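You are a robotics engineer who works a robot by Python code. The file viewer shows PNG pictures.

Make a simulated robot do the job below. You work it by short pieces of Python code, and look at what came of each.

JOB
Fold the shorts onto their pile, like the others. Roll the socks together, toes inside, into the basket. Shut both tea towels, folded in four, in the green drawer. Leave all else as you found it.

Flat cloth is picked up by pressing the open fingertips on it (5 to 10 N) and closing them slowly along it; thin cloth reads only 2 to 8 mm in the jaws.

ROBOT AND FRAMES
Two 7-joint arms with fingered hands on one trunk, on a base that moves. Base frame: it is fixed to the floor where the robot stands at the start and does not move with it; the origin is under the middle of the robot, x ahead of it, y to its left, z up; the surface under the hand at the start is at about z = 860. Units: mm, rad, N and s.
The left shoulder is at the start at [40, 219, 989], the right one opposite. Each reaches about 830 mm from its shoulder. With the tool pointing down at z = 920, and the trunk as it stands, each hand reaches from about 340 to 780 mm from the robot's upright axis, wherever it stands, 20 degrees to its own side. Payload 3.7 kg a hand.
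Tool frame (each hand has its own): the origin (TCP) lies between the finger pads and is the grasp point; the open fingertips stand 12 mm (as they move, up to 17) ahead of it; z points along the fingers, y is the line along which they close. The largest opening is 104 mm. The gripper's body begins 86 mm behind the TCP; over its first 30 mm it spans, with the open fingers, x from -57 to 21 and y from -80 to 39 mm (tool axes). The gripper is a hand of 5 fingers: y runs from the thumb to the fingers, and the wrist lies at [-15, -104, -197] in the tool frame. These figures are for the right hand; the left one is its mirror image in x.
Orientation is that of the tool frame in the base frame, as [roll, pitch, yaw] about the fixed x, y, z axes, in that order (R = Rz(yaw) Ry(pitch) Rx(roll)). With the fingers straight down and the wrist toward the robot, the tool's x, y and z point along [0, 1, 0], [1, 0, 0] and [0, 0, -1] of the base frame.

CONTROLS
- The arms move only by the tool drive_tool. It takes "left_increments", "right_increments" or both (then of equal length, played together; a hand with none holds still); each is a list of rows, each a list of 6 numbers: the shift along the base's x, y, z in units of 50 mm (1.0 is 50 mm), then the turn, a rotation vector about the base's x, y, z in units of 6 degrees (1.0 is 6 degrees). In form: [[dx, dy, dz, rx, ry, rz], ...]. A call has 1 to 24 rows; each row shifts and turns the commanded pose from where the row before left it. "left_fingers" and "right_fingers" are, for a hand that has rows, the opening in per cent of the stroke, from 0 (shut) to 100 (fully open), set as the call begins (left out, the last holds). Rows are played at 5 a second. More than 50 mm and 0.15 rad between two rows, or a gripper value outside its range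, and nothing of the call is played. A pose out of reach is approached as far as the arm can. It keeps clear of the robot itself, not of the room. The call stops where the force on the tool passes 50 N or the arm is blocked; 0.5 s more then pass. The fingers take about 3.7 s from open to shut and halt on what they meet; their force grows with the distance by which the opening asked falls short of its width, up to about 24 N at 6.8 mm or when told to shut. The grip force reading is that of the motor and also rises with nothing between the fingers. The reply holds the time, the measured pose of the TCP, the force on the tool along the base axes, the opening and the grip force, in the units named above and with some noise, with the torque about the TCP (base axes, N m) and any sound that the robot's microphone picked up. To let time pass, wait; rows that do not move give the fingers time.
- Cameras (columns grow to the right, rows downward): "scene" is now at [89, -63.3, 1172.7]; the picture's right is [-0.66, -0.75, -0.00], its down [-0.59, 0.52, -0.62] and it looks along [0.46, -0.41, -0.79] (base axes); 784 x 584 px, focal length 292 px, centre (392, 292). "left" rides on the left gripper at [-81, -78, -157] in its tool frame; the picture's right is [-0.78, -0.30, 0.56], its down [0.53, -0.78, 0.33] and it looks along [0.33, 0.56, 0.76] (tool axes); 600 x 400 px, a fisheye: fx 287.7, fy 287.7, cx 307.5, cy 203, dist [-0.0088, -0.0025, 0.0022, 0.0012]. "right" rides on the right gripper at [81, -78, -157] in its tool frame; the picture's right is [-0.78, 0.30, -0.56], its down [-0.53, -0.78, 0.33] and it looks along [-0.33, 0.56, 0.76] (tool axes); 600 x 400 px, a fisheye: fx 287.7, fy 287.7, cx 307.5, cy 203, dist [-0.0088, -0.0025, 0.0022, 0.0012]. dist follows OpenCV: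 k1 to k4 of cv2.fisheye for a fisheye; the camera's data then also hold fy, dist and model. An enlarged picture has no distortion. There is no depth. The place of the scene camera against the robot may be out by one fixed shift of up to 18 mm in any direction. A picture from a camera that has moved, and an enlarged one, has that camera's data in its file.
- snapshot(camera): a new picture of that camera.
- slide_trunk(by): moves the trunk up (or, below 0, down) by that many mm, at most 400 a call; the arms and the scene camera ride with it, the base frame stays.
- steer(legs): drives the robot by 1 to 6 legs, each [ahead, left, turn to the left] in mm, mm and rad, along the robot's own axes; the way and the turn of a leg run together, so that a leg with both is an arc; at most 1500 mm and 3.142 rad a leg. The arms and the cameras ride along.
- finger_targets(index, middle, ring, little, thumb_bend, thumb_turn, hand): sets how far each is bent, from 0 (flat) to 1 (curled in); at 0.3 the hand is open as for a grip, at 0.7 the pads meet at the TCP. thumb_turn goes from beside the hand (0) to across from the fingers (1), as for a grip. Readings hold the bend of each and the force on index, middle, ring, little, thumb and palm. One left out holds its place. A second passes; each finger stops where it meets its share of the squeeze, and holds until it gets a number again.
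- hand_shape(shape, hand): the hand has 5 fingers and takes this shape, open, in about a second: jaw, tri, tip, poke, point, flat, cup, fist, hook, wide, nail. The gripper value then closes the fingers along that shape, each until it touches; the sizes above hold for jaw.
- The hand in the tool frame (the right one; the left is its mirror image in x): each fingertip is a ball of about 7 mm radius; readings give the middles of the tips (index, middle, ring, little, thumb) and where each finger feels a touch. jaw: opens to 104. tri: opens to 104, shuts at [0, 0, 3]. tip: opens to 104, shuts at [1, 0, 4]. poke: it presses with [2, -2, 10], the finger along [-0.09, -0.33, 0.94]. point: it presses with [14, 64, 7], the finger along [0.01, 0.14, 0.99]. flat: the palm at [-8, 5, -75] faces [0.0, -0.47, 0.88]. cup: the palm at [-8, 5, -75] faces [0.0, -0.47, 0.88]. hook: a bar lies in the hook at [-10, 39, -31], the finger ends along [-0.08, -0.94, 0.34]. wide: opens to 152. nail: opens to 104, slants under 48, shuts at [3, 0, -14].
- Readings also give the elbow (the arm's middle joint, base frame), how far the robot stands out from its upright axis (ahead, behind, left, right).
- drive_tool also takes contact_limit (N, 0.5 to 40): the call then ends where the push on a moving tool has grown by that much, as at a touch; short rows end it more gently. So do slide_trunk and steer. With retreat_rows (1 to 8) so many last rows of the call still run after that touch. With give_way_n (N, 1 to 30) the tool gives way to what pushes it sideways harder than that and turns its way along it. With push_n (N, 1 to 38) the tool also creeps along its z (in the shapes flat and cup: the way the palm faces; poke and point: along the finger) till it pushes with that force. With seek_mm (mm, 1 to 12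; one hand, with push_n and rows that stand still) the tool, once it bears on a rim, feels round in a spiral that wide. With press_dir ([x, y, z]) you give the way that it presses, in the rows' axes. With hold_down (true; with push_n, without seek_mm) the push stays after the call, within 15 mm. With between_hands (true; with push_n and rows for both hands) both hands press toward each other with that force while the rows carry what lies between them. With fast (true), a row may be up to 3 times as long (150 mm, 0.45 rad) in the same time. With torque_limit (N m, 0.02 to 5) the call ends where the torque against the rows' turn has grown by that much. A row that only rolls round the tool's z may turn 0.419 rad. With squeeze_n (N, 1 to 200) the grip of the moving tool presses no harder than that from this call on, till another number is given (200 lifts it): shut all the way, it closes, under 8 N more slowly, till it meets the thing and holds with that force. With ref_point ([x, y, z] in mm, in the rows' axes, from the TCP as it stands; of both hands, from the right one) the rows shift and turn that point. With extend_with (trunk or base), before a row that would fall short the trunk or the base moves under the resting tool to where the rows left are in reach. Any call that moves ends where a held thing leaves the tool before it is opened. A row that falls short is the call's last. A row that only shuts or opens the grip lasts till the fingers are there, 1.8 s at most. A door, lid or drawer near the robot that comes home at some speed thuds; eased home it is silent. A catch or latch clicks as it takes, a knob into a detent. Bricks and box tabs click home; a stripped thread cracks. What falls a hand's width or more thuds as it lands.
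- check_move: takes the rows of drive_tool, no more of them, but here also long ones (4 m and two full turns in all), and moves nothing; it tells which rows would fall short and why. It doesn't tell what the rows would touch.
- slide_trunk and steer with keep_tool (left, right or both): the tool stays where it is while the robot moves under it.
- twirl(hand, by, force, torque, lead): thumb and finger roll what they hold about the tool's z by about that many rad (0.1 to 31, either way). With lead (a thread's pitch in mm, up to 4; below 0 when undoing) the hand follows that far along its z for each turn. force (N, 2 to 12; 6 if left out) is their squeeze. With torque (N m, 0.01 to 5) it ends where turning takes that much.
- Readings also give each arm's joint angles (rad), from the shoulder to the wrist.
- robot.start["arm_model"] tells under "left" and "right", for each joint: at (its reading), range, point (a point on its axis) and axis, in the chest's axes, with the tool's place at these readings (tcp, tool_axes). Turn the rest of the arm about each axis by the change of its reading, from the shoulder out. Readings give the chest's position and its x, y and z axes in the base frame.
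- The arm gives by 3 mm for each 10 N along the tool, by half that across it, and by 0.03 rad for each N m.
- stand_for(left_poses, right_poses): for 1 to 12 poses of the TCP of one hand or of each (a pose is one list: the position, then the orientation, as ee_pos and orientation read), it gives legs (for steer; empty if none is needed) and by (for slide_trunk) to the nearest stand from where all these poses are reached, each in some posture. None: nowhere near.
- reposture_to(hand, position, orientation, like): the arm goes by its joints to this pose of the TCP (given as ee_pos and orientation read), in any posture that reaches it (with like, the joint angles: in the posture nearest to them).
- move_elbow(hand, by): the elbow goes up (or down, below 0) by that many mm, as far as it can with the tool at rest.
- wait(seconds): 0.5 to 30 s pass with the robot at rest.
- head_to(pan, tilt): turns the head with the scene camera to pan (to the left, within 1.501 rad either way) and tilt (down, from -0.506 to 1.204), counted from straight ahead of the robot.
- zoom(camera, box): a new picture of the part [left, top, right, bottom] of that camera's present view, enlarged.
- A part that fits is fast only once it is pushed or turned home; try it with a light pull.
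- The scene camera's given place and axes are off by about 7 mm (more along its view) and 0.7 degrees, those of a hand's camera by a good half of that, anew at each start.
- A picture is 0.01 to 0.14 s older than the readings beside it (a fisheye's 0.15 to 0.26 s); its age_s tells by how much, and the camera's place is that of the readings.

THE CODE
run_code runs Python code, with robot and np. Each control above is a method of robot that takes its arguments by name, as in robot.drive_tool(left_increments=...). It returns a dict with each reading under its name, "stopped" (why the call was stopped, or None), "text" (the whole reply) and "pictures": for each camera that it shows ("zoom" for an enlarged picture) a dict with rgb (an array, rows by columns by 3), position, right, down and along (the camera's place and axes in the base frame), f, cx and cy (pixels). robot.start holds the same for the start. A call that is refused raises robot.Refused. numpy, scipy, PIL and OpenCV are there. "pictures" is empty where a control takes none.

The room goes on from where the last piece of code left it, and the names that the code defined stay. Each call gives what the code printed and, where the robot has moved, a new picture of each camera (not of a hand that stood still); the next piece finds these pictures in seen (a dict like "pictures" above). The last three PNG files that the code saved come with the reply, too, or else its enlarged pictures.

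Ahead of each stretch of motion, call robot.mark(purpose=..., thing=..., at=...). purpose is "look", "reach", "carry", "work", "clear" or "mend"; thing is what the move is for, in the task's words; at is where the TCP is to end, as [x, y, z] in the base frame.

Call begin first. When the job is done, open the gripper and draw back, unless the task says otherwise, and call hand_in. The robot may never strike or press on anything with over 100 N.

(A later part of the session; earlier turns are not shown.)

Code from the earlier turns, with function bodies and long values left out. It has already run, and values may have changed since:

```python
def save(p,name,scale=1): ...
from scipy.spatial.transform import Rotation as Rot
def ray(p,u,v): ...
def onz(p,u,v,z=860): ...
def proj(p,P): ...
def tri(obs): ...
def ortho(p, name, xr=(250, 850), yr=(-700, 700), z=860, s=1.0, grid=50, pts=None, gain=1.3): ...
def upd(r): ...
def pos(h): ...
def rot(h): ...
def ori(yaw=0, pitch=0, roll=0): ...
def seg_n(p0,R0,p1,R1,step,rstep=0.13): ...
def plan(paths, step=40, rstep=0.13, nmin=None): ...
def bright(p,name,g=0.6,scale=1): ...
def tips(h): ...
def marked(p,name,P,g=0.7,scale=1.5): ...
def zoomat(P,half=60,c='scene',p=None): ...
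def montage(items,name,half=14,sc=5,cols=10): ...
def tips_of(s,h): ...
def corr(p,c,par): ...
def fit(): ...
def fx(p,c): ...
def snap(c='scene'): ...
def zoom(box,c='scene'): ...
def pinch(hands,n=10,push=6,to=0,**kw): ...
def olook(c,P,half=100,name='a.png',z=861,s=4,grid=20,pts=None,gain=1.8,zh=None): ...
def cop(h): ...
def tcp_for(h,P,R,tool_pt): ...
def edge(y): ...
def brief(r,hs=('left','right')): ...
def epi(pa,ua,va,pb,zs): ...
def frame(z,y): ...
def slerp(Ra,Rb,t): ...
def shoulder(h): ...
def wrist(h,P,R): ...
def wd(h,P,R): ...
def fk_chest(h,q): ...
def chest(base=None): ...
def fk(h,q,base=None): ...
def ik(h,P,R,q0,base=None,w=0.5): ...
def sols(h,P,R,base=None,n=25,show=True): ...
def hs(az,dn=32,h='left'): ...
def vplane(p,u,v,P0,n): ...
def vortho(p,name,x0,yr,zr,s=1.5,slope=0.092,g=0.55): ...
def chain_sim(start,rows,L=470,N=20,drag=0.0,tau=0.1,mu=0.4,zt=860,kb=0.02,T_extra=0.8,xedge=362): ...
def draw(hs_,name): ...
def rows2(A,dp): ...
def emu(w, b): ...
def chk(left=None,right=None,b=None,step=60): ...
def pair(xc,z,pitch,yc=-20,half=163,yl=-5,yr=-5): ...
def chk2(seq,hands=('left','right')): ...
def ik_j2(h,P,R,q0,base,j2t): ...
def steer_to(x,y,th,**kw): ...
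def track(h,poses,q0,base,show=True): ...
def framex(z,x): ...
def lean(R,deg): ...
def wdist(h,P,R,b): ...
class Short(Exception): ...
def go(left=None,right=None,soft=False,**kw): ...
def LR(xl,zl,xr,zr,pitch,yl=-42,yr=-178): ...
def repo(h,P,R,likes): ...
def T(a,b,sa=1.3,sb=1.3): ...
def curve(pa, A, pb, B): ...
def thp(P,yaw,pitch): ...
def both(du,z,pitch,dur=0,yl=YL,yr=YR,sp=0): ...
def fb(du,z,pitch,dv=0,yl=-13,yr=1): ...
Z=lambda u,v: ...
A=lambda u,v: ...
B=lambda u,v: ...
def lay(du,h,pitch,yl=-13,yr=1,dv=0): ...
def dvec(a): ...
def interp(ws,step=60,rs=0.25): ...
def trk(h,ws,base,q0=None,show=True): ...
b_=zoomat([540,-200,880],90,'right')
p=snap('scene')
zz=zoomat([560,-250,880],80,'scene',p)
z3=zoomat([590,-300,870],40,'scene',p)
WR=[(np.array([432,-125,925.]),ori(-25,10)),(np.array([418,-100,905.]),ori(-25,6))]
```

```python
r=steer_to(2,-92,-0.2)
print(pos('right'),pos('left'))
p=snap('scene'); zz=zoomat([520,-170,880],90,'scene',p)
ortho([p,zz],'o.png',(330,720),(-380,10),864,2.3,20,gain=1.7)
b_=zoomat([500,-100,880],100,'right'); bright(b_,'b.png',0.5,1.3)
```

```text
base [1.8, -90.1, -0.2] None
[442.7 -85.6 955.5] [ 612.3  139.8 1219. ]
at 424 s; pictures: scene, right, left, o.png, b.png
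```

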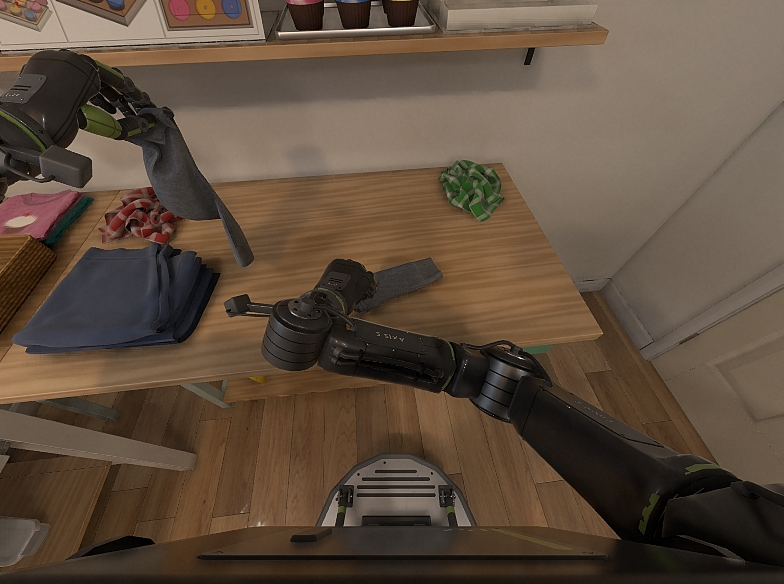

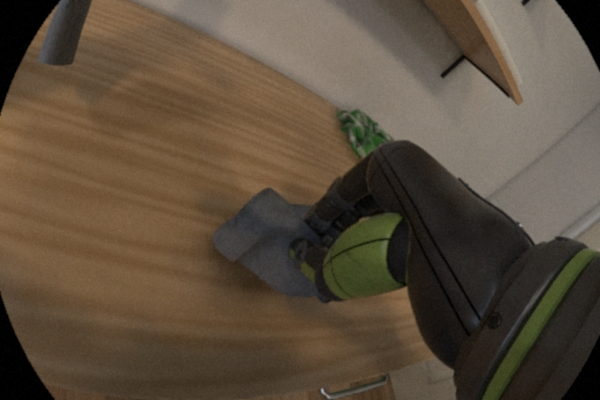

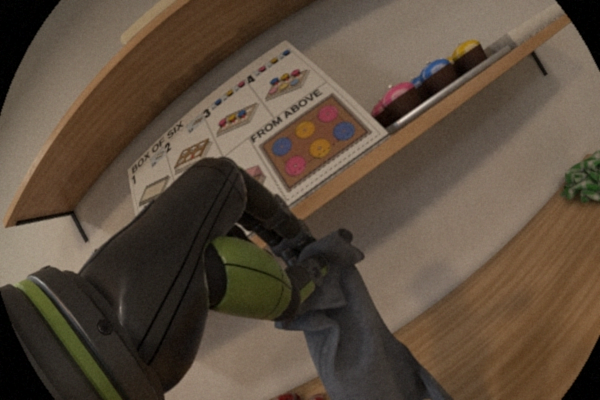

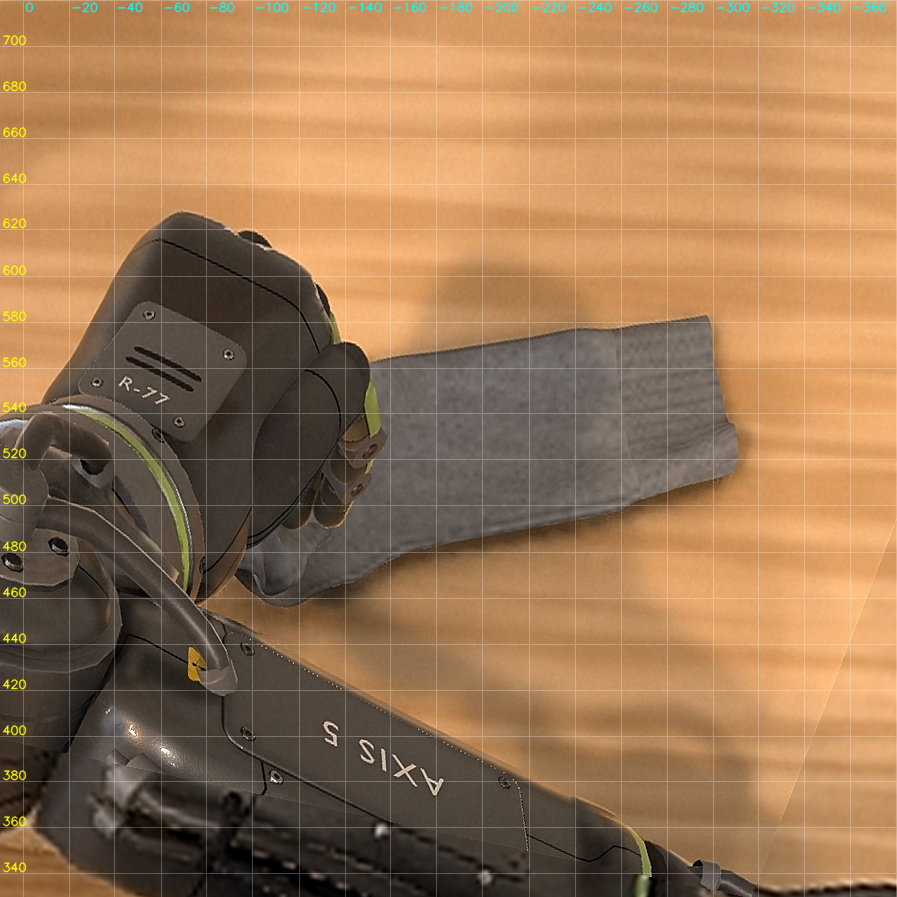

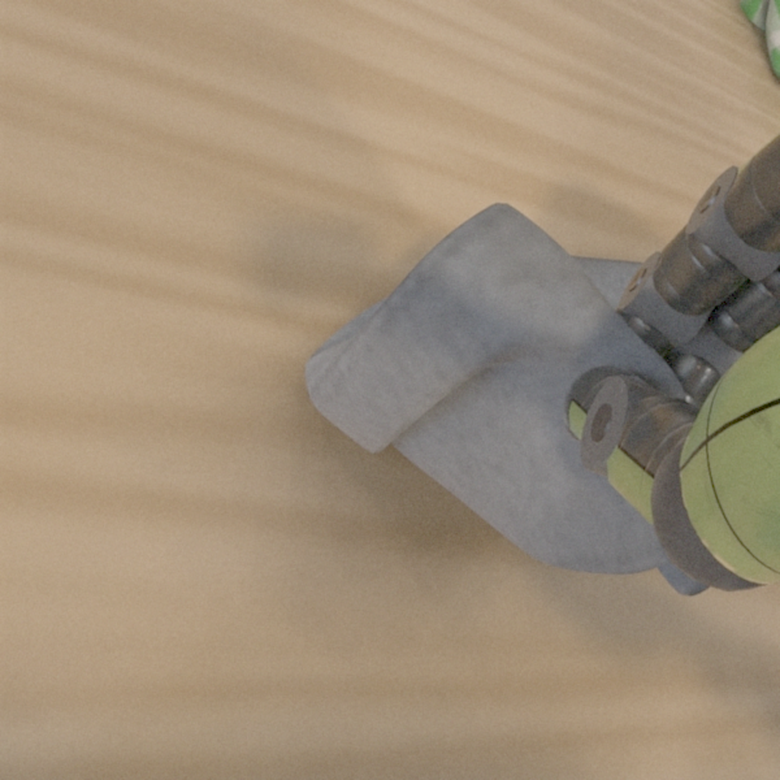

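```python
r=go(right=[(np.array([428,-88,925.]),ori(-27,10))],left=[(np.array([600,50,1222.]),ori(-15,50))],step=14,rstep=0.09)
r=steer_to(2,0,-0.2)
print(pos('right'),pos('left'))
p=snap('scene'); zz=zoomat([500,-100,880],90,'scene',p)
ortho([p,zz],'o.png',(330,720),(-320,70),864,2.3,20,gain=1.7)
b_=zoomat([480,-30,880],100,'right'); bright(b_,'b.png',0.5,1.3)
```

```text
t 429.6 stopped: None
  left [600.5, 48.7, 1222.1] y [ 0.62 -0.17  0.76] z [ 0.74 -0.2  -0.64] F [0.7, -0.7, 0.5] w 2.0 gf 23.8 ff [0.0, 0.0, 0.0, 0.0, 0.1, 0.1] elb [274.0, 367.9, 1172.2]
  right [428.3, -89.1, 924.4] y [ 0.88 -0.44  0.18] z [ 0.16 -0.08 -0.98] F [-0.1, 0.7, 0.2] w 4.0 gf 24.1 ff [0.0, 0.0, 0.0, 0.0, 0.0, 0.0] elb [205.1, -291.8, 978.1]
  >> stops so far: 4, the hardest at 55 N
base [1.6, -1.8, -0.202] None
[428.1   2.5 924.4] [ 599.9  140.6 1221.6]
at 432 s; pictures: scene, right, left, o.png, b.png
```

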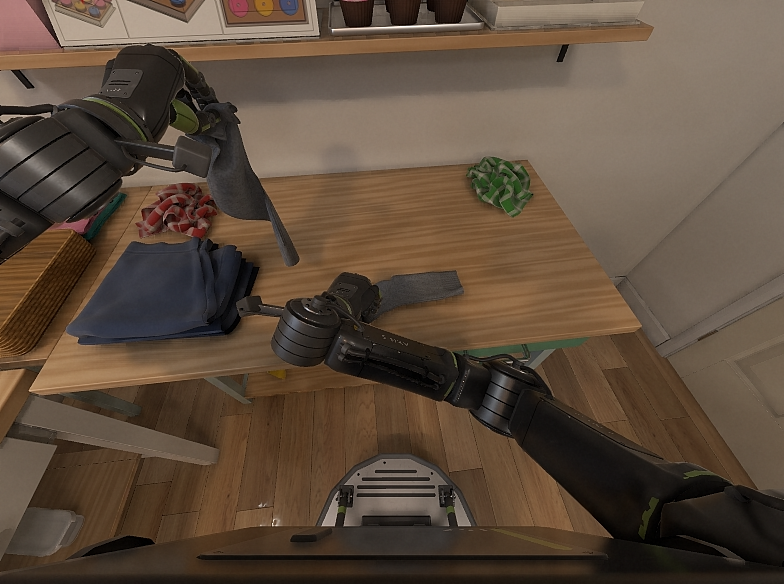

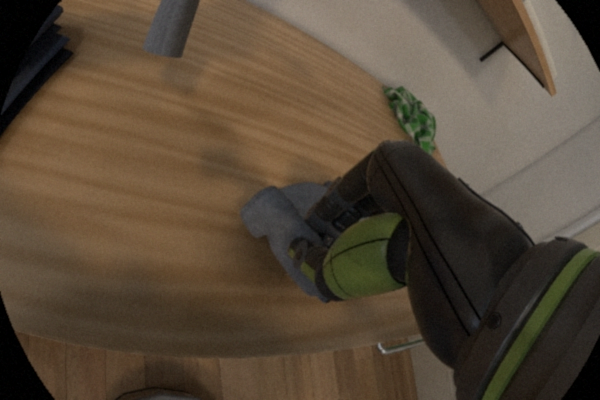

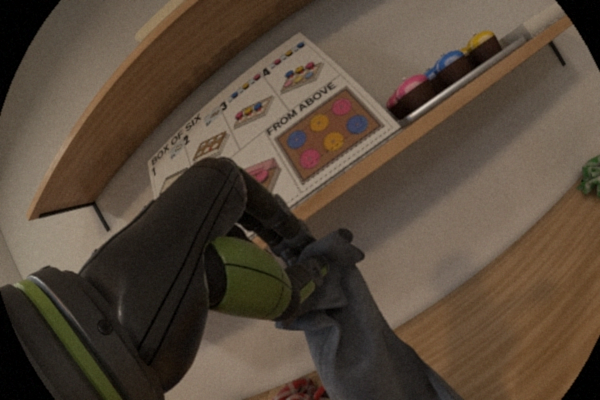

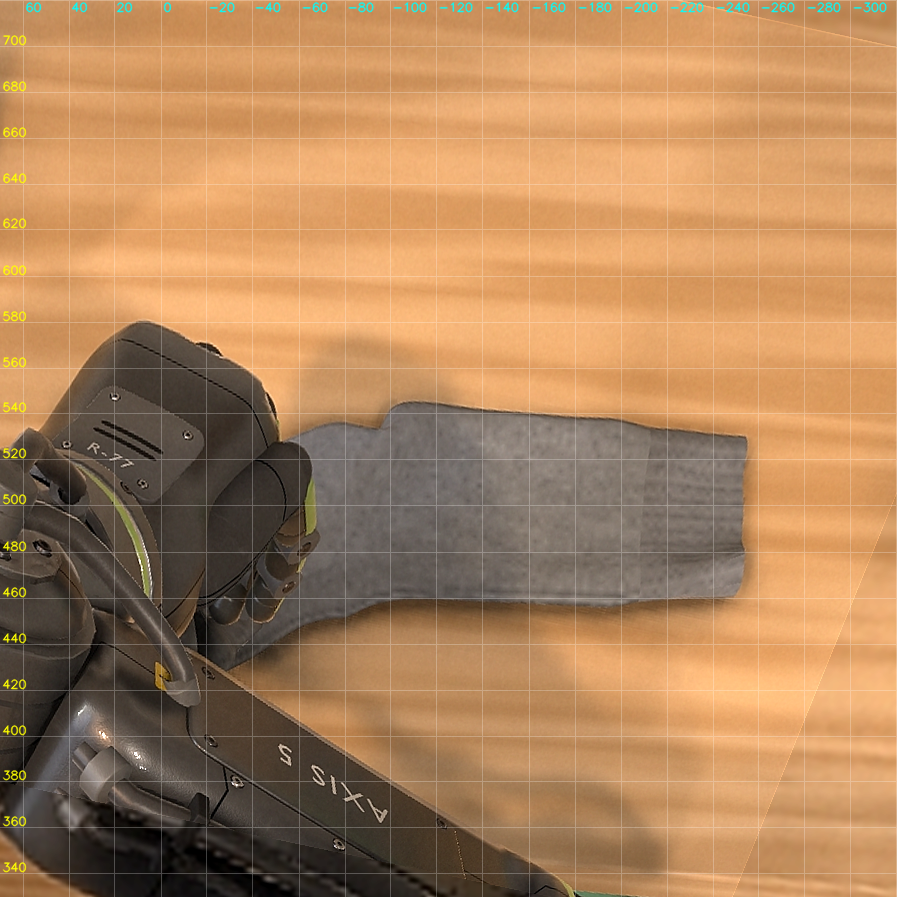

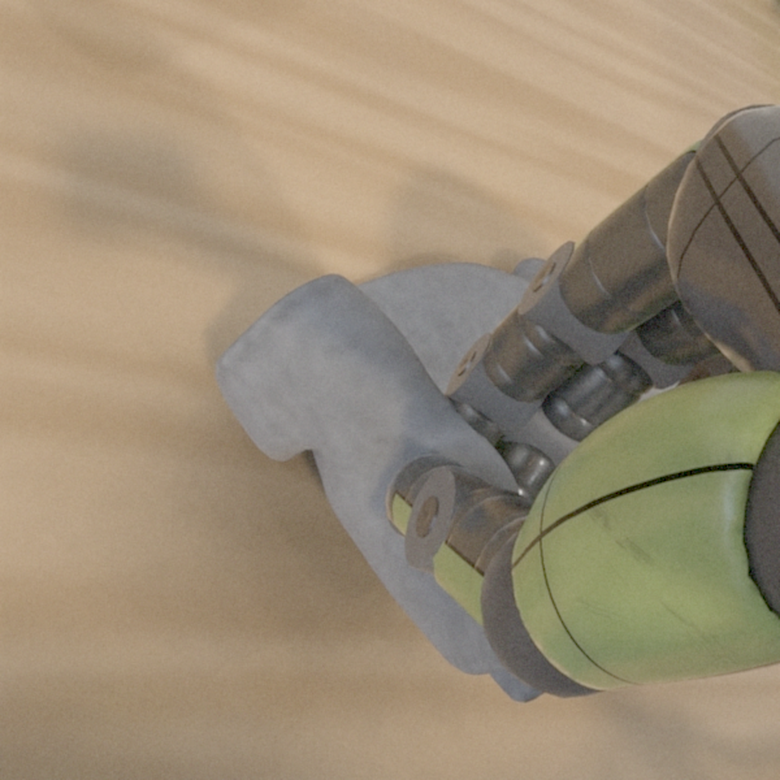

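```python
w1=(np.array([434,20,888.]),ori(-32,14))
w2=(np.array([405,52,897.]),ori(-30,10))
w3=(np.array([410,45,960.]),ori(-22,8))
chk(right=[w1]); chk(right=[w1,w2]); chk(right=[w1,w2,w3])
```

```text
None every row is in reach
None right hand would fall short: row 2 (row 2: the arm would meet the robot's body; short by 15.0 mm and 0.035 rad; another posture of the arm reaches the last pose; with extend_with the robot looks for a
None right hand would fall short: row 2, 3 (row 2: the arm would meet the robot's body; short by 15.0 mm and 0.035 rad; another posture of the arm reaches the last pose; with extend_with the robot looks fo
at 436 s; pictures: scene
```

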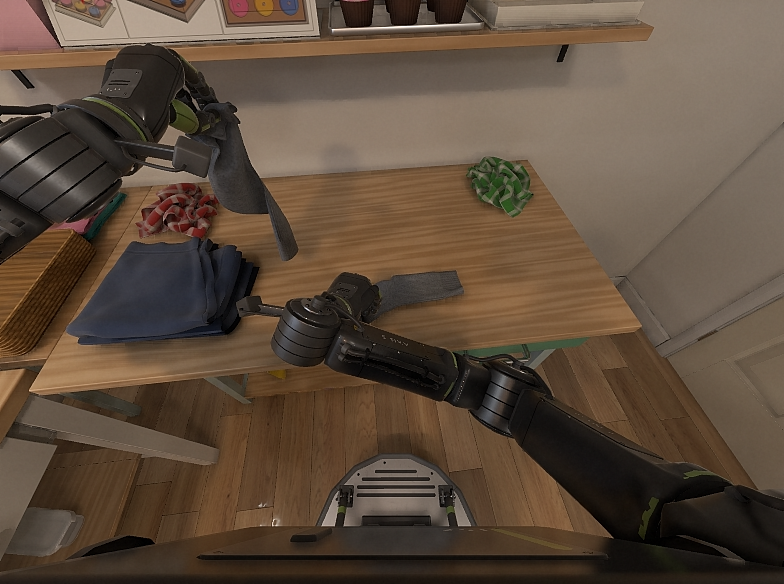

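```python
r=go(right=[w1],step=10)
robot.mark(purpose='clear',thing='near sock',at=[434,20,900])
r=go(right=[(w1[0]+[0,0,10],w1[1])],nmin=8,rf=55)
b_=zoomat([440,10,880],100,'right'); bright(b_,'b.png',0.5,1.3)
```

```text
t 438.6 stopped: None
  right [433.6, 19.2, 888.6] y [ 0.82 -0.52  0.24] z [ 0.2  -0.13 -0.97] F [-0.2, 0.5, 0.3] w 4.0 gf 24.1 ff [0.0, 0.0, 0.0, 0.0, 0.0, 0.1] elb [218.2, -191.0, 991.1]
  >> stops so far: 4, the hardest at 55 N
t 440.5 stopped: None
  right [433.7, 19.9, 897.6] y [ 0.82 -0.51  0.24] z [ 0.2  -0.13 -0.97] F [-0.3, 0.4, 0.1] w 58.1 gf 0.1 ff [0.1, 0.1, 0.0, 0.0, 0.0, 0.0] elb [226.1, -192.0, 998.0]
  >> stops so far: 4, the hardest at 55 N
at 441 s; pictures: scene, right, b.png
```

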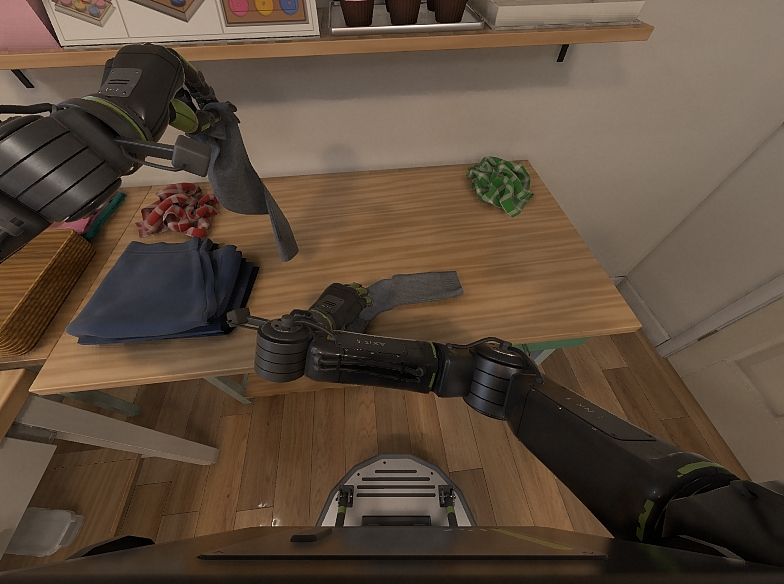

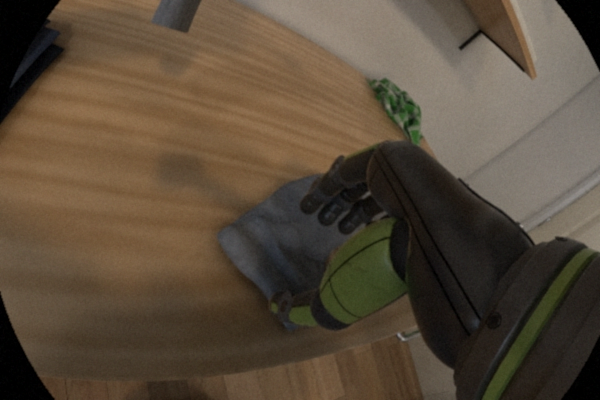

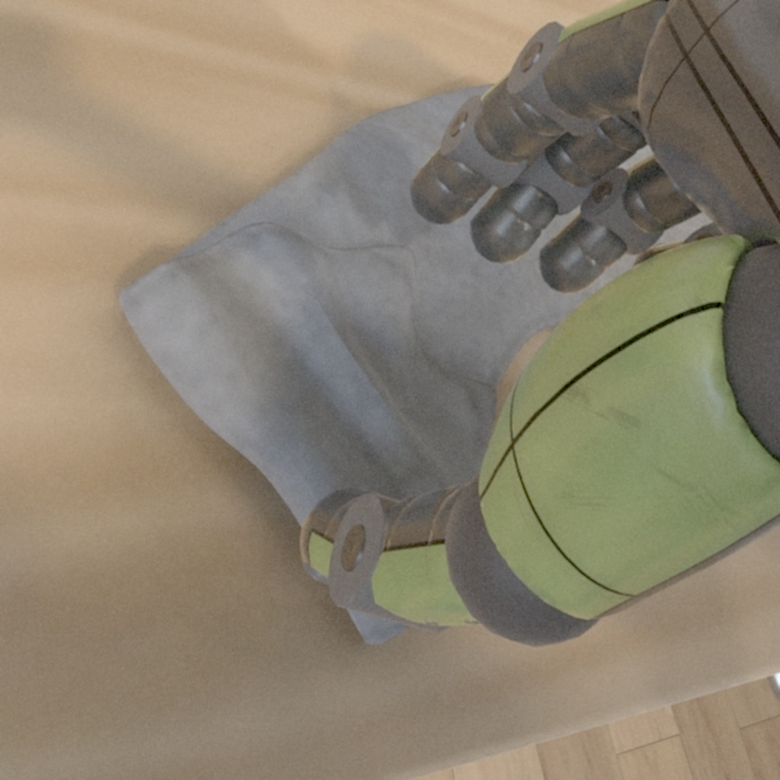

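```python
robot.mark(purpose='clear',thing='near sock',at=[400,-470,1010])
WR=[(np.array([438,10,940.]),ori(-28,12)),(np.array([440,-120,990.]),ori(0,15)),(np.array([400,-470,1010.]),ori(60,20))]
r=go(right=WR,step=40)
p=snap('scene'); zz=zoomat([480,-90,865],100,'scene',p); SA=(p,zz)
ortho([p,zz],'o.png',(330,680),(-300,110),862,2.3,20,gain=1.7)
```

```text
t 444.6 stopped: None
  right [402.0, -469.7, 1009.6] y [0.47 0.81 0.34] z [ 0.17  0.3  -0.94] F [-0.1, 0.2, 0.5] w 58.1 gf 0.0 ff [0.0, 0.0, 0.0, 0.0, 0.0, 0.1] elb [56.9, -519.9, 1121.1]
  >> stops so far: 4, the hardest at 55 N
at 445 s; pictures: scene, right, o.png
```

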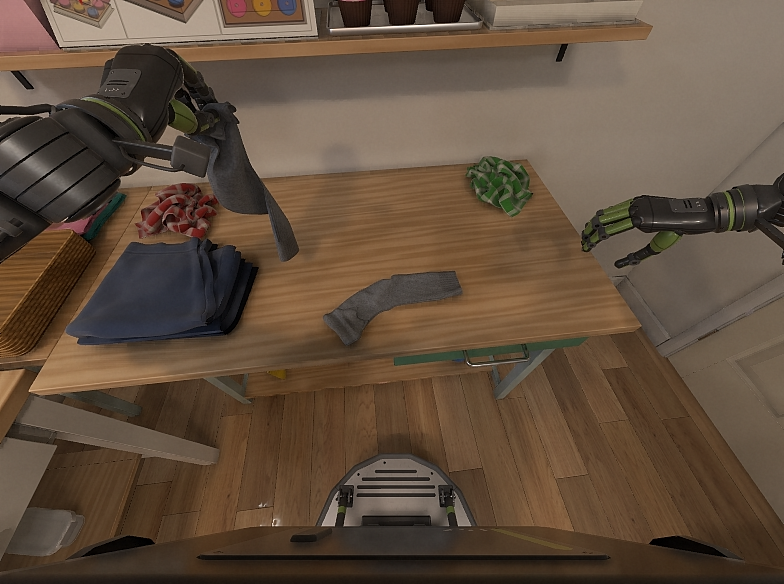

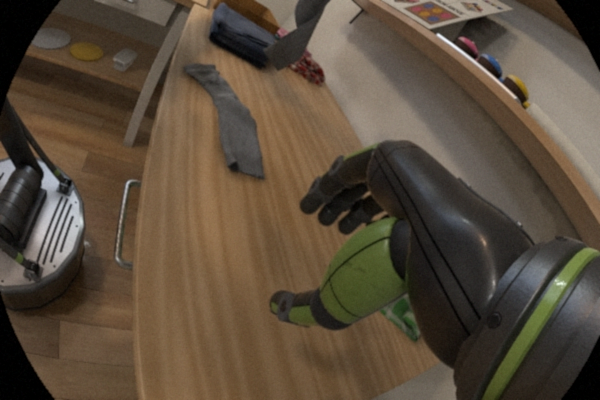

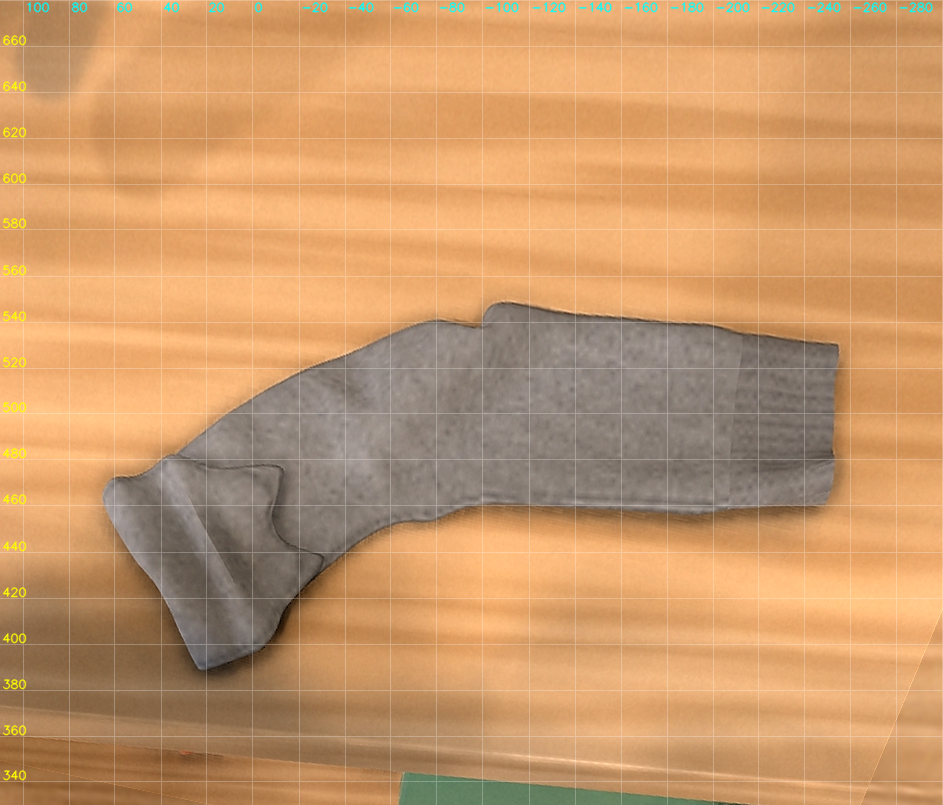

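```python
p=snap('scene'); z1=zoomat([625,125,900],45,'scene',p); bright(z1,'a.png',0.55,1.0)
b_=zoomat([625,125,900],40,'right'); bright(b_,'b.png',0.5,1.0)
```

```text
at 445 s; pictures: a.png, b.png
```

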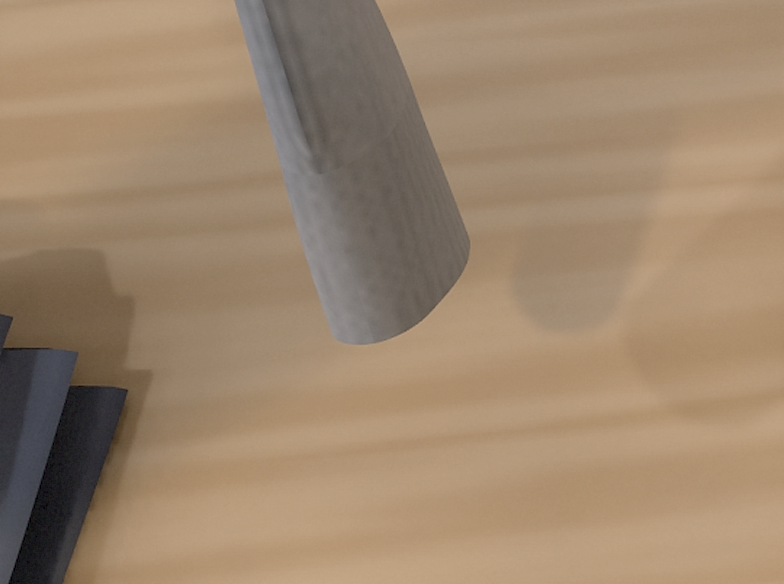

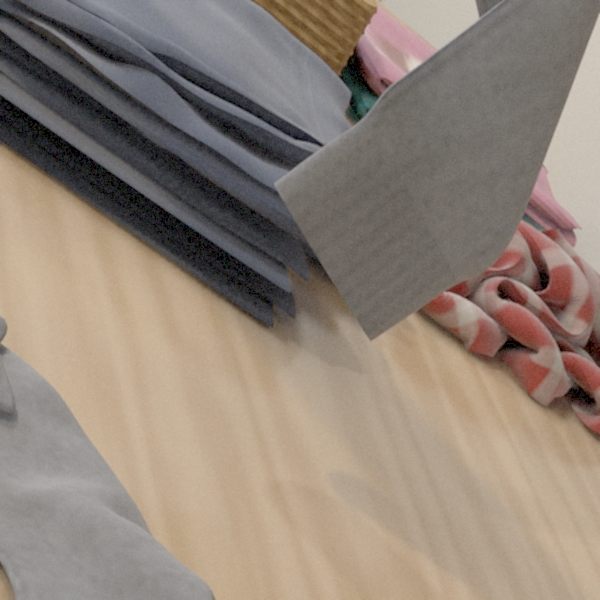

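```python
print(tri([(z1,345,343),(b_,276,185)]),tri([(z1,468,255),(b_,372,340)]),pos('left'))
```

```text
(array([573.6, 124.8, 939.8]), array([2.2, 2.2])) (array([629.2, 101.3, 913.1]), array([5.8, 5.8])) [ 599.6  137.8 1222.2]
at 445 s; pictures: none, as the robot has not moved
```

```python
def soft_go(left=None,right=None,step=30,rstep=0.1,ramp=(0.5,0.5,0.8),**kw):
    tg={h:w for h,w in (('left',left),('right',right)) if w is not None}
    n=max(max(np.linalg.norm(np.array(w[0])-pos(h))/step,(w[1]*rot(h).inv()).magnitude()/rstep) for h,w in tg.items())
    m=max(0,int(np.ceil(n-2*sum(ramp)))); v=np.array(list(ramp)+[1]*m+list(ramp[::-1])); s=np.cumsum(v)/v.sum()
    P={h:[(pos(h)+(np.array(w[0])-pos(h))*t,Rot.from_rotvec((w[1]*rot(h).inv()).as_rotvec()*t)*rot(h)) for t in s] for h,w in tg.items()}
    return go(left=P.get('left'),right=P.get('right'),step=49,rstep=0.148,**kw)
b=(1.6,-1.8,-0.202,1217)
WL=[(np.array([488,-243,1195.]),ori(10,50)),(np.array([488,-240,1172.]),ori(10,50)),(np.array([486,-203,1150.]),ori(5,48)),(np.array([484,-150,1095.]),ori(-15,40)),(np.array([477,-85,1025.]),ori(-40,28)),(np.array([463,-28,955.]),ori(-55,14)),(np.array([446,14,898.]),ori(-58,0))]
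trk('left',[(pos('left'),rot('left'))]+WL,b)
robot.mark(purpose='carry',thing='far sock onto the other',at=[446,14,898])
r=soft_go(left=WL[0],step=30)
p=snap('scene'); zz=zoomat([500,-240,930],70,'scene',p); bright(zz,'a.png',0.55,1.0)
b_=zoomat([500,-250,910],70,'right'); bright(b_,'b.png',0.5,1.0)
```

```text
l [ 600.  138. 1222.] [ 1.14  1.15 -0.87  2.2   0.34 -1.01  1.11] err 0 marg 0.31 elb [ 275.  457. 1169.]
l [ 488. -243. 1195.] [ 1.35 -0.4  -1.29  1.32 -0.39 -2.01  1.26] err 3 marg 0.0 elb [ 330.   12. 1160.]
l [ 488. -240. 1172.] [ 1.26 -0.4  -1.29  1.33 -0.48 -2.    1.25] err 0 marg 0.0 elb [ 324.   14. 1137.]
l [ 486. -203. 1150.] [ 0.96 -0.32 -1.11  1.6  -0.77 -1.86  0.99] err 0 marg 0.08 elb [ 304.   43. 1055.]
l [ 484. -150. 1095.] [ 0.74 -0.01 -0.97  2.03 -0.46 -1.62  0.81] err 0 marg 0.22 elb [298. 142. 990.]
l [ 477.  -85. 1025.] [ 0.8   0.54 -0.97  2.2   0.28 -1.21  0.8 ] err 0 marg 0.32 elb [ 320.  312. 1030.]
l [463. -28. 955.] [ 0.87  0.8  -1.08  2.11  0.77 -0.95  0.48] err 0 marg 0.34 elb [ 309.  381. 1074.]
l [446.  14. 898.] [ 0.9   0.83 -1.18  2.04  0.92 -1.03  0.34] err 0 marg 0.43 elb [ 309.  388. 1082.]
t 449.5 stopped: None
  left [487.9, -241.2, 1193.9] y [0.63 0.1  0.77] z [ 0.75  0.13 -0.64] F [0.9, -0.9, -0.1] w 2.0 gf 23.9 ff [0.0, 0.0, 0.0, 0.0, 0.1, 0.0] elb [331.0, 13.9, 1151.9]
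  >> stops so far: 4, the hardest at 55 N
at 450 s; pictures: scene, left, a.png, b.png
```

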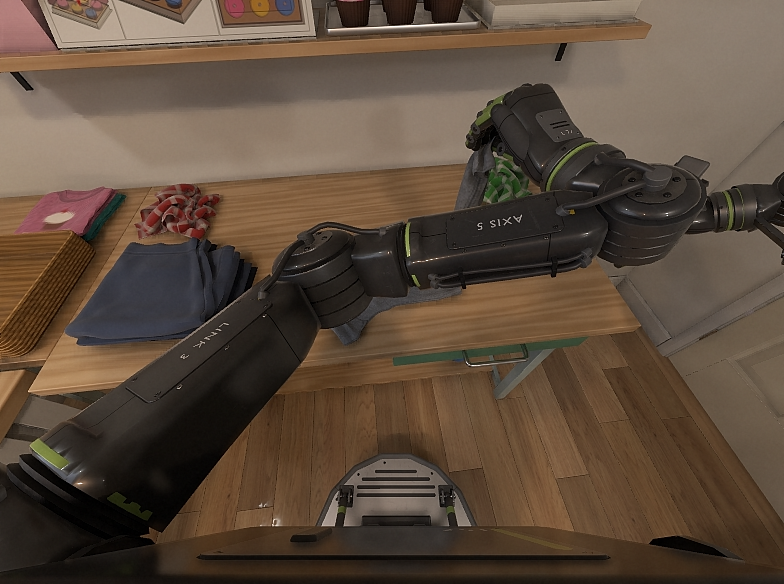

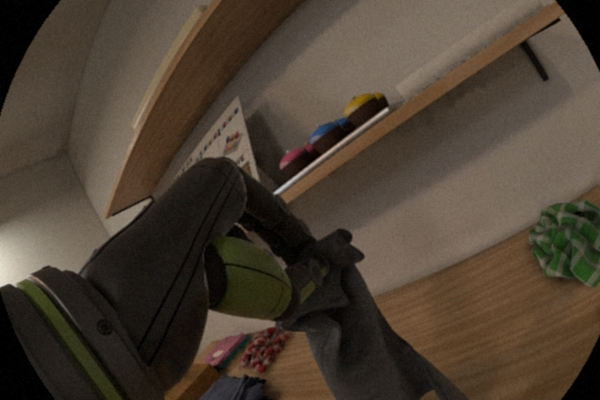

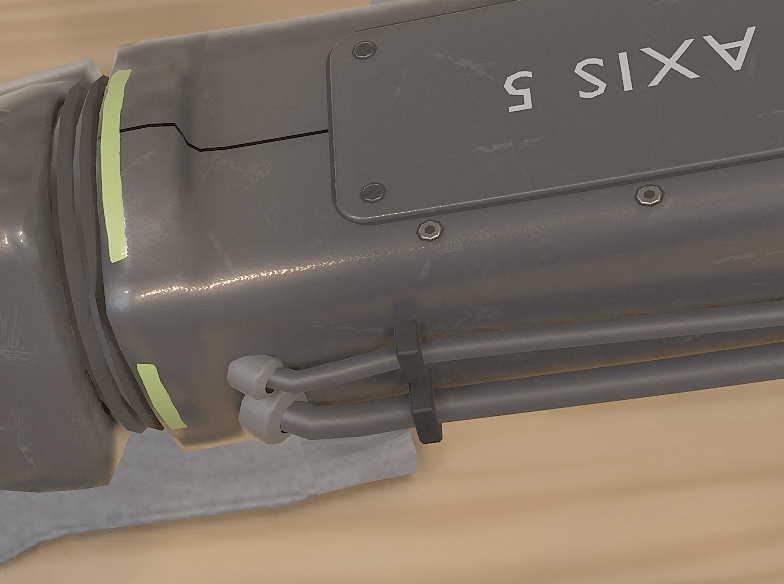

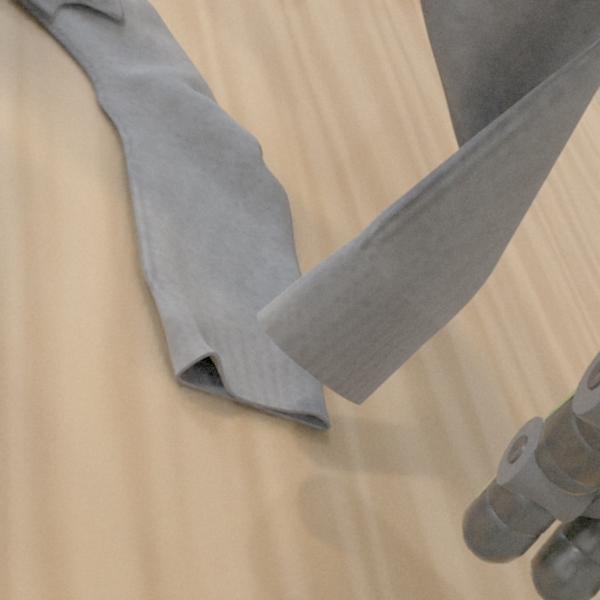

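```python
print(onz(b_,360,403,885).round(),onz(b_,257,317,912).round(),onz(b_,330,428,860).round(),onz(b_,177,378,862).round())
WL=[(np.array([488,-242,1168.]),ori(7,48)),(np.array([487,-200,1148.]),ori(2,46)),(np.array([485,-148,1100.]),ori(-15,40)),(np.array([479,-95,1045.]),ori(-35,30))]
r=go(left=WL,step=13,rstep=0.09)
b_=zoomat([500,-160,900],70,'right'); bright(b_,'b.png',0.5,1.3)
```

```text
[ 533. -259.  885.] [ 468. -261.  912.] [ 537. -251.  860.] [ 465. -247.  862.]
t 455.0 stopped: None
  left [480.3, -94.5, 1045.0] y [ 0.71 -0.49  0.5 ] z [ 0.41 -0.29 -0.86] F [0.6, -0.5, 0.6] w 2.0 gf 23.5 ff [0.1, 0.0, 0.0, 0.0, 0.0, 0.1] elb [353.1, 308.1, 1078.1]
  >> stops so far: 4, the hardest at 55 N
at 455 s; pictures: scene, left, b.png
```

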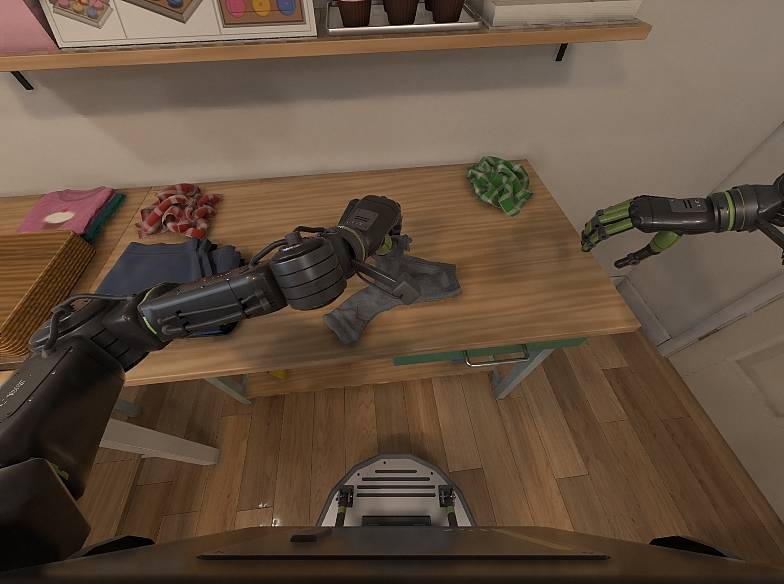

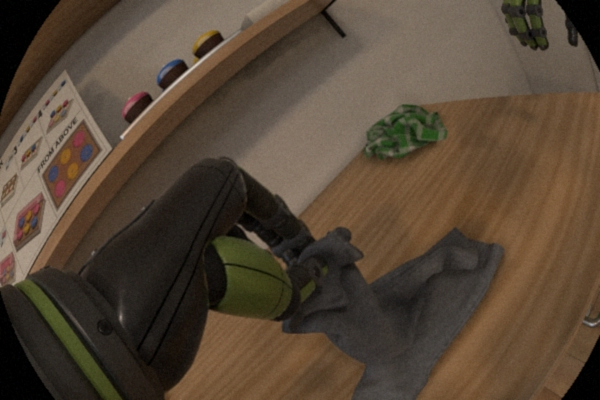

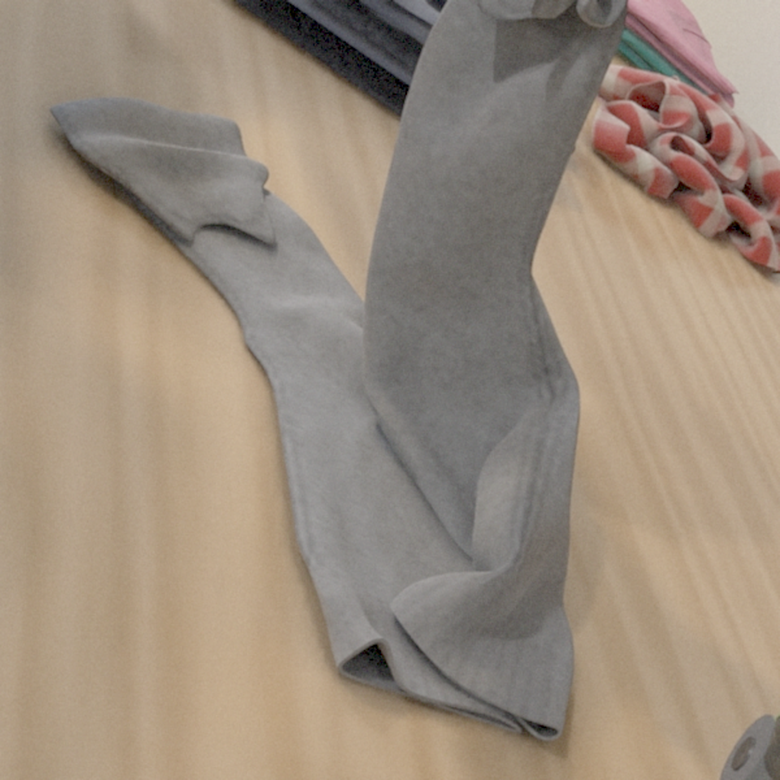

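```python
WL=[(np.array([480,-125,1080.]),ori(-70,22)),(np.array([478,-150,1108.]),ori(-122,15))]
trk('left',[(pos('left'),rot('left'))]+WL,b)
robot.mark(purpose='mend',thing='far sock (undo the twist)',at=[478,-150,1108])
r=go(left=WL,step=13,rstep=0.11)
b_=zoomat([500,-160,950],80,'right'); bright(b_,'b.png',0.5,1.3)
p=snap('scene'); zz=zoomat([500,-170,950],80,'scene',p); bright(zz,'a.png',0.55,1.0)
```

```text
l [ 480.  -94. 1045.] [ 1.03  0.56 -1.2   2.2   0.2  -1.29  1.09] err 0 marg 0.31 elb [ 353.  306. 1079.]
l [ 480. -125. 1080.] [ 1.24  0.59 -1.14  1.9   1.16 -0.88  0.24] err 0 marg 0.37 elb [ 373.  314. 1136.]
l [ 478. -150. 1108.] [ 1.43  0.21 -1.07  1.08  2.01 -1.47 -1.05] err 0 marg 0.54 elb [ 400.  192. 1181.]
t 458.5 stopped: None
  left [477.3, -150.9, 1107.4] y [-0.52 -0.82  0.26] z [-0.14 -0.22 -0.97] F [0.2, 0.5, 0.1] w 1.8 gf 24.1 ff [0.0, 0.0, 0.1, 0.1, 0.0, 0.1] elb [402.9, 201.1, 1188.1]
  >> stops so far: 4, the hardest at 55 N
at 459 s; pictures: scene, left, b.png, a.png
```

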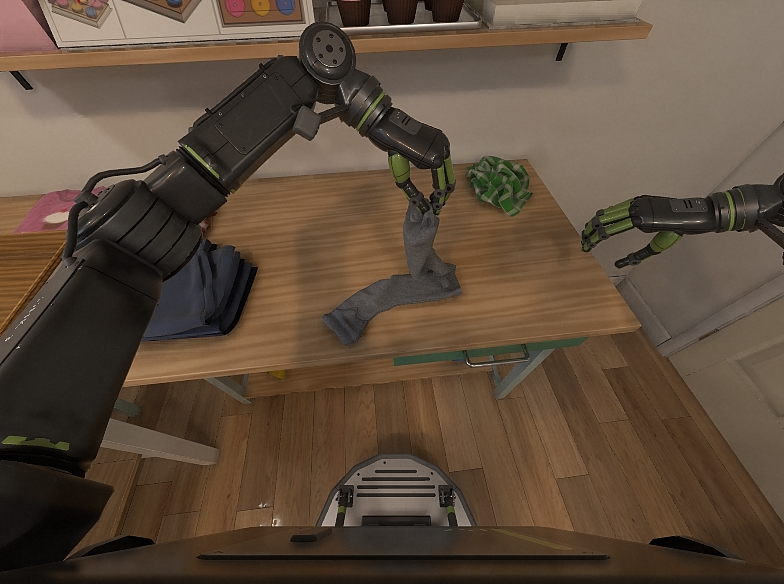

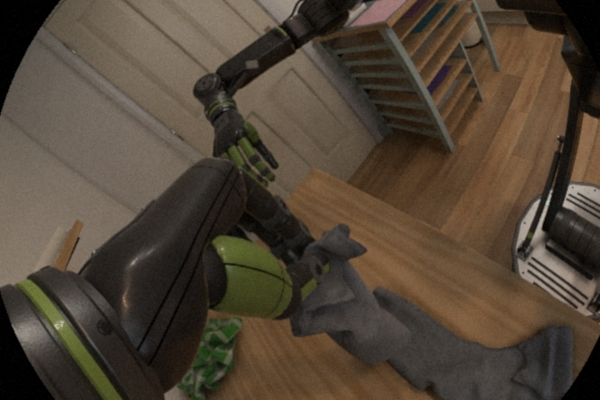

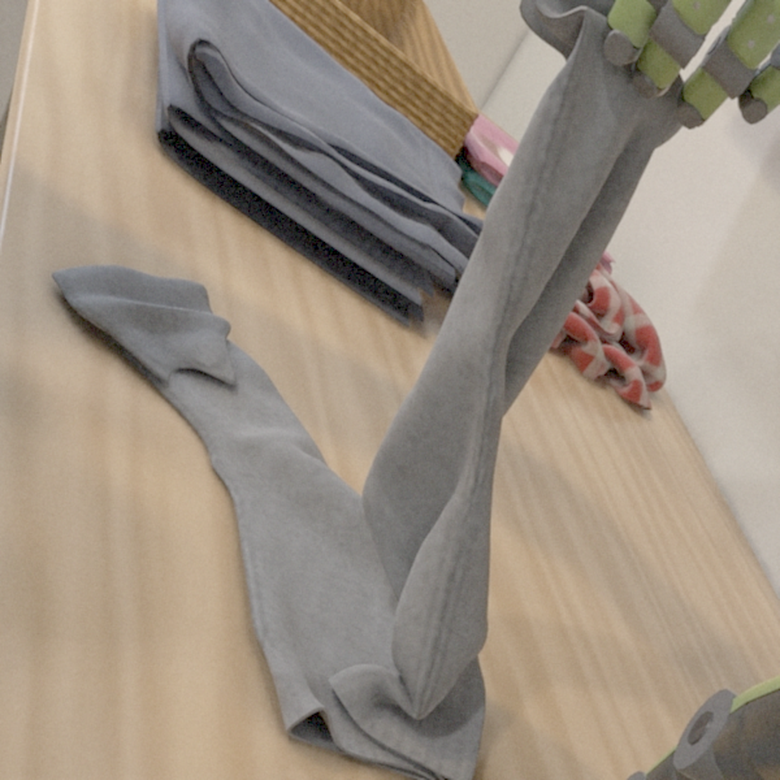

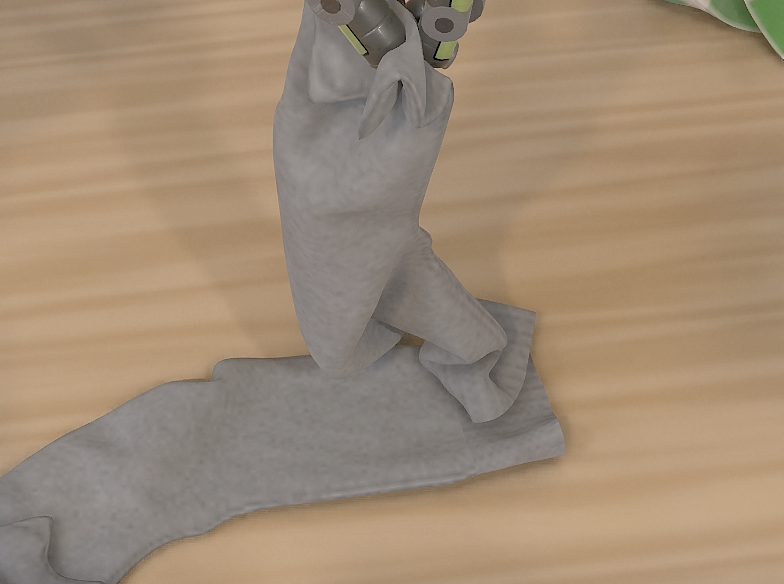

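```python
WL=[(np.array([500,-215,1160.]),ori(-105,18)),(np.array([545,-170,1135.]),ori(-100,18)),(np.array([590,-105,1075.]),ori(-100,16))]
r=go(left=WL,step=13,rstep=0.11)
b_=zoomat([540,-160,940],80,'right'); bright(b_,'b.png',0.5,1.3)
p=snap('scene'); zz=zoomat([540,-170,940],80,'scene',p); bright(zz,'a.png',0.55,1.0)
```

```text
t 464.4 stopped: None
  left [589.5, -105.6, 1074.1] y [-0.16 -0.95  0.27] z [-0.05 -0.27 -0.96] F [0.0, 0.3, 0.3] w 1.8 gf 24.2 ff [0.1, 0.0, 0.1, 0.0, 0.0, 0.1] elb [402.0, 225.0, 1182.0]
  >> stops so far: 4, the hardest at 55 N
at 464 s; pictures: scene, left, b.png, a.png
```

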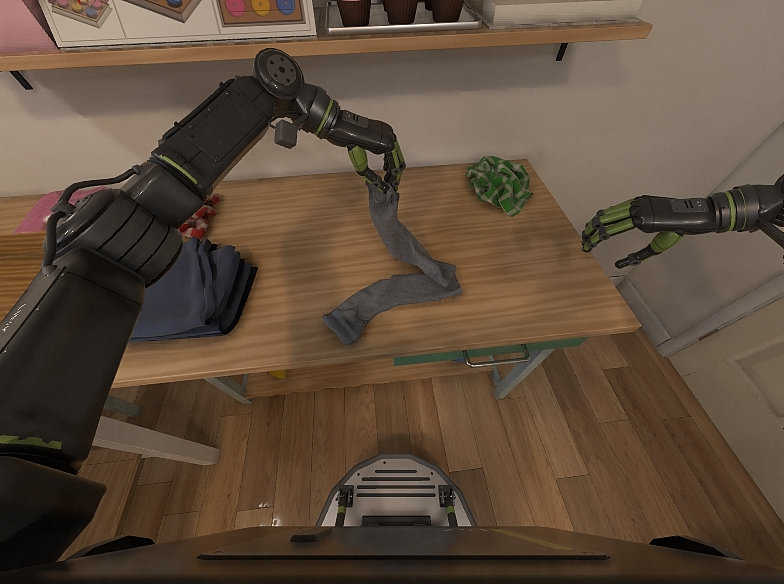

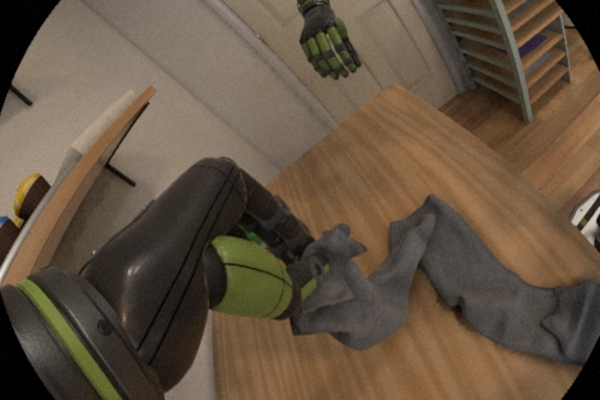

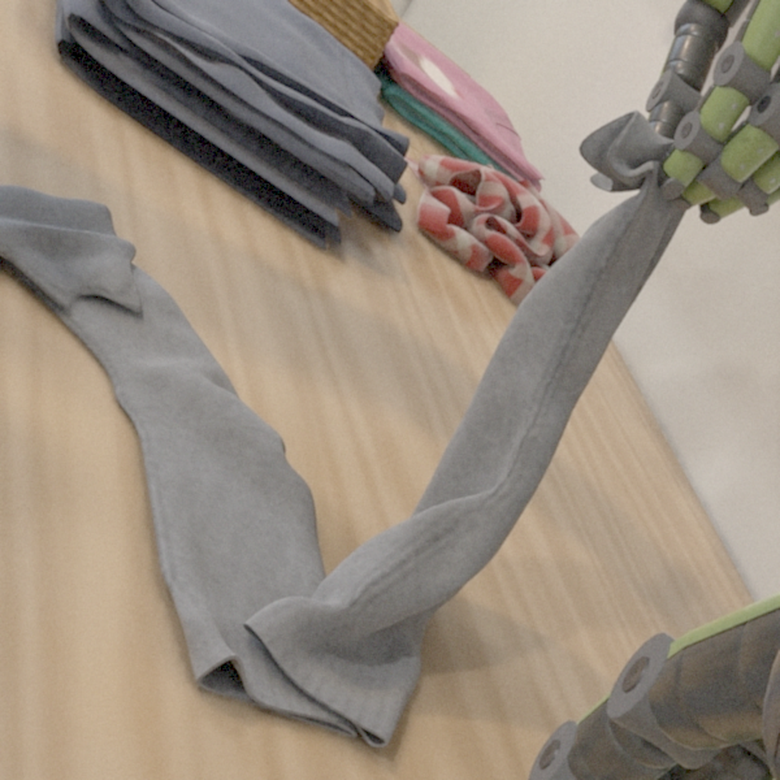

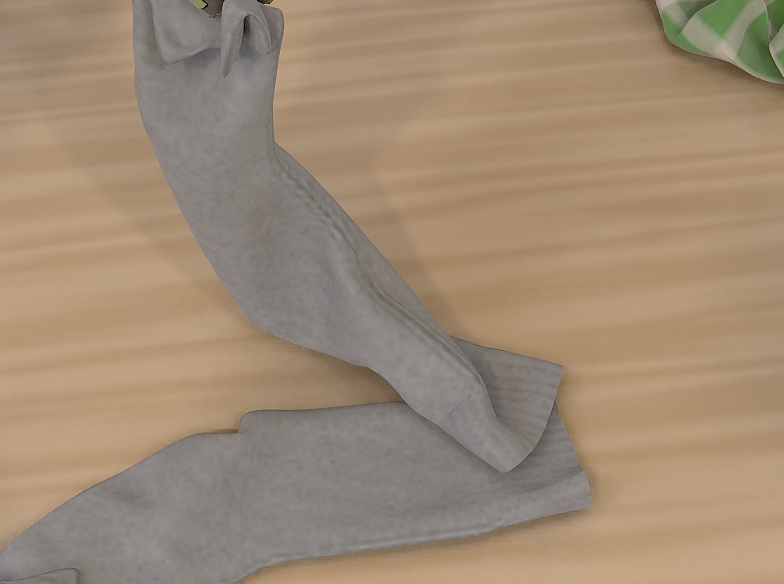

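```python
WL=[(np.array([580,-55,1028.]),ori(-98,14)),(np.array([572,-22,985.]),ori(-92,12)),(np.array([535,-2,962.]),ori(-82,10))]
robot.mark(purpose='carry',thing='far sock onto the other',at=[446,20,898])
r=go(left=WL,step=12,rstep=0.11)
b_=zoomat([520,-100,900],70,'right'); bright(b_,'b.png',0.5,1.3)
p=snap('scene'); zz=zoomat([510,-110,900],90,'scene',p); bright(zz,'a.png',0.55,1.0)
```

```text
t 467.9 stopped: None
  left [535.4, -1.1, 962.7] y [ 0.14 -0.98  0.18] z [ 0.02 -0.17 -0.98] F [0.5, 0.0, 0.2] w 1.8 gf 23.9 ff [0.0, 0.0, 0.0, 0.0, 0.1, 0.0] elb [345.1, 367.0, 1129.2]
  >> stops so far: 4, the hardest at 55 N
at 468 s; pictures: scene, left, b.png, a.png
```

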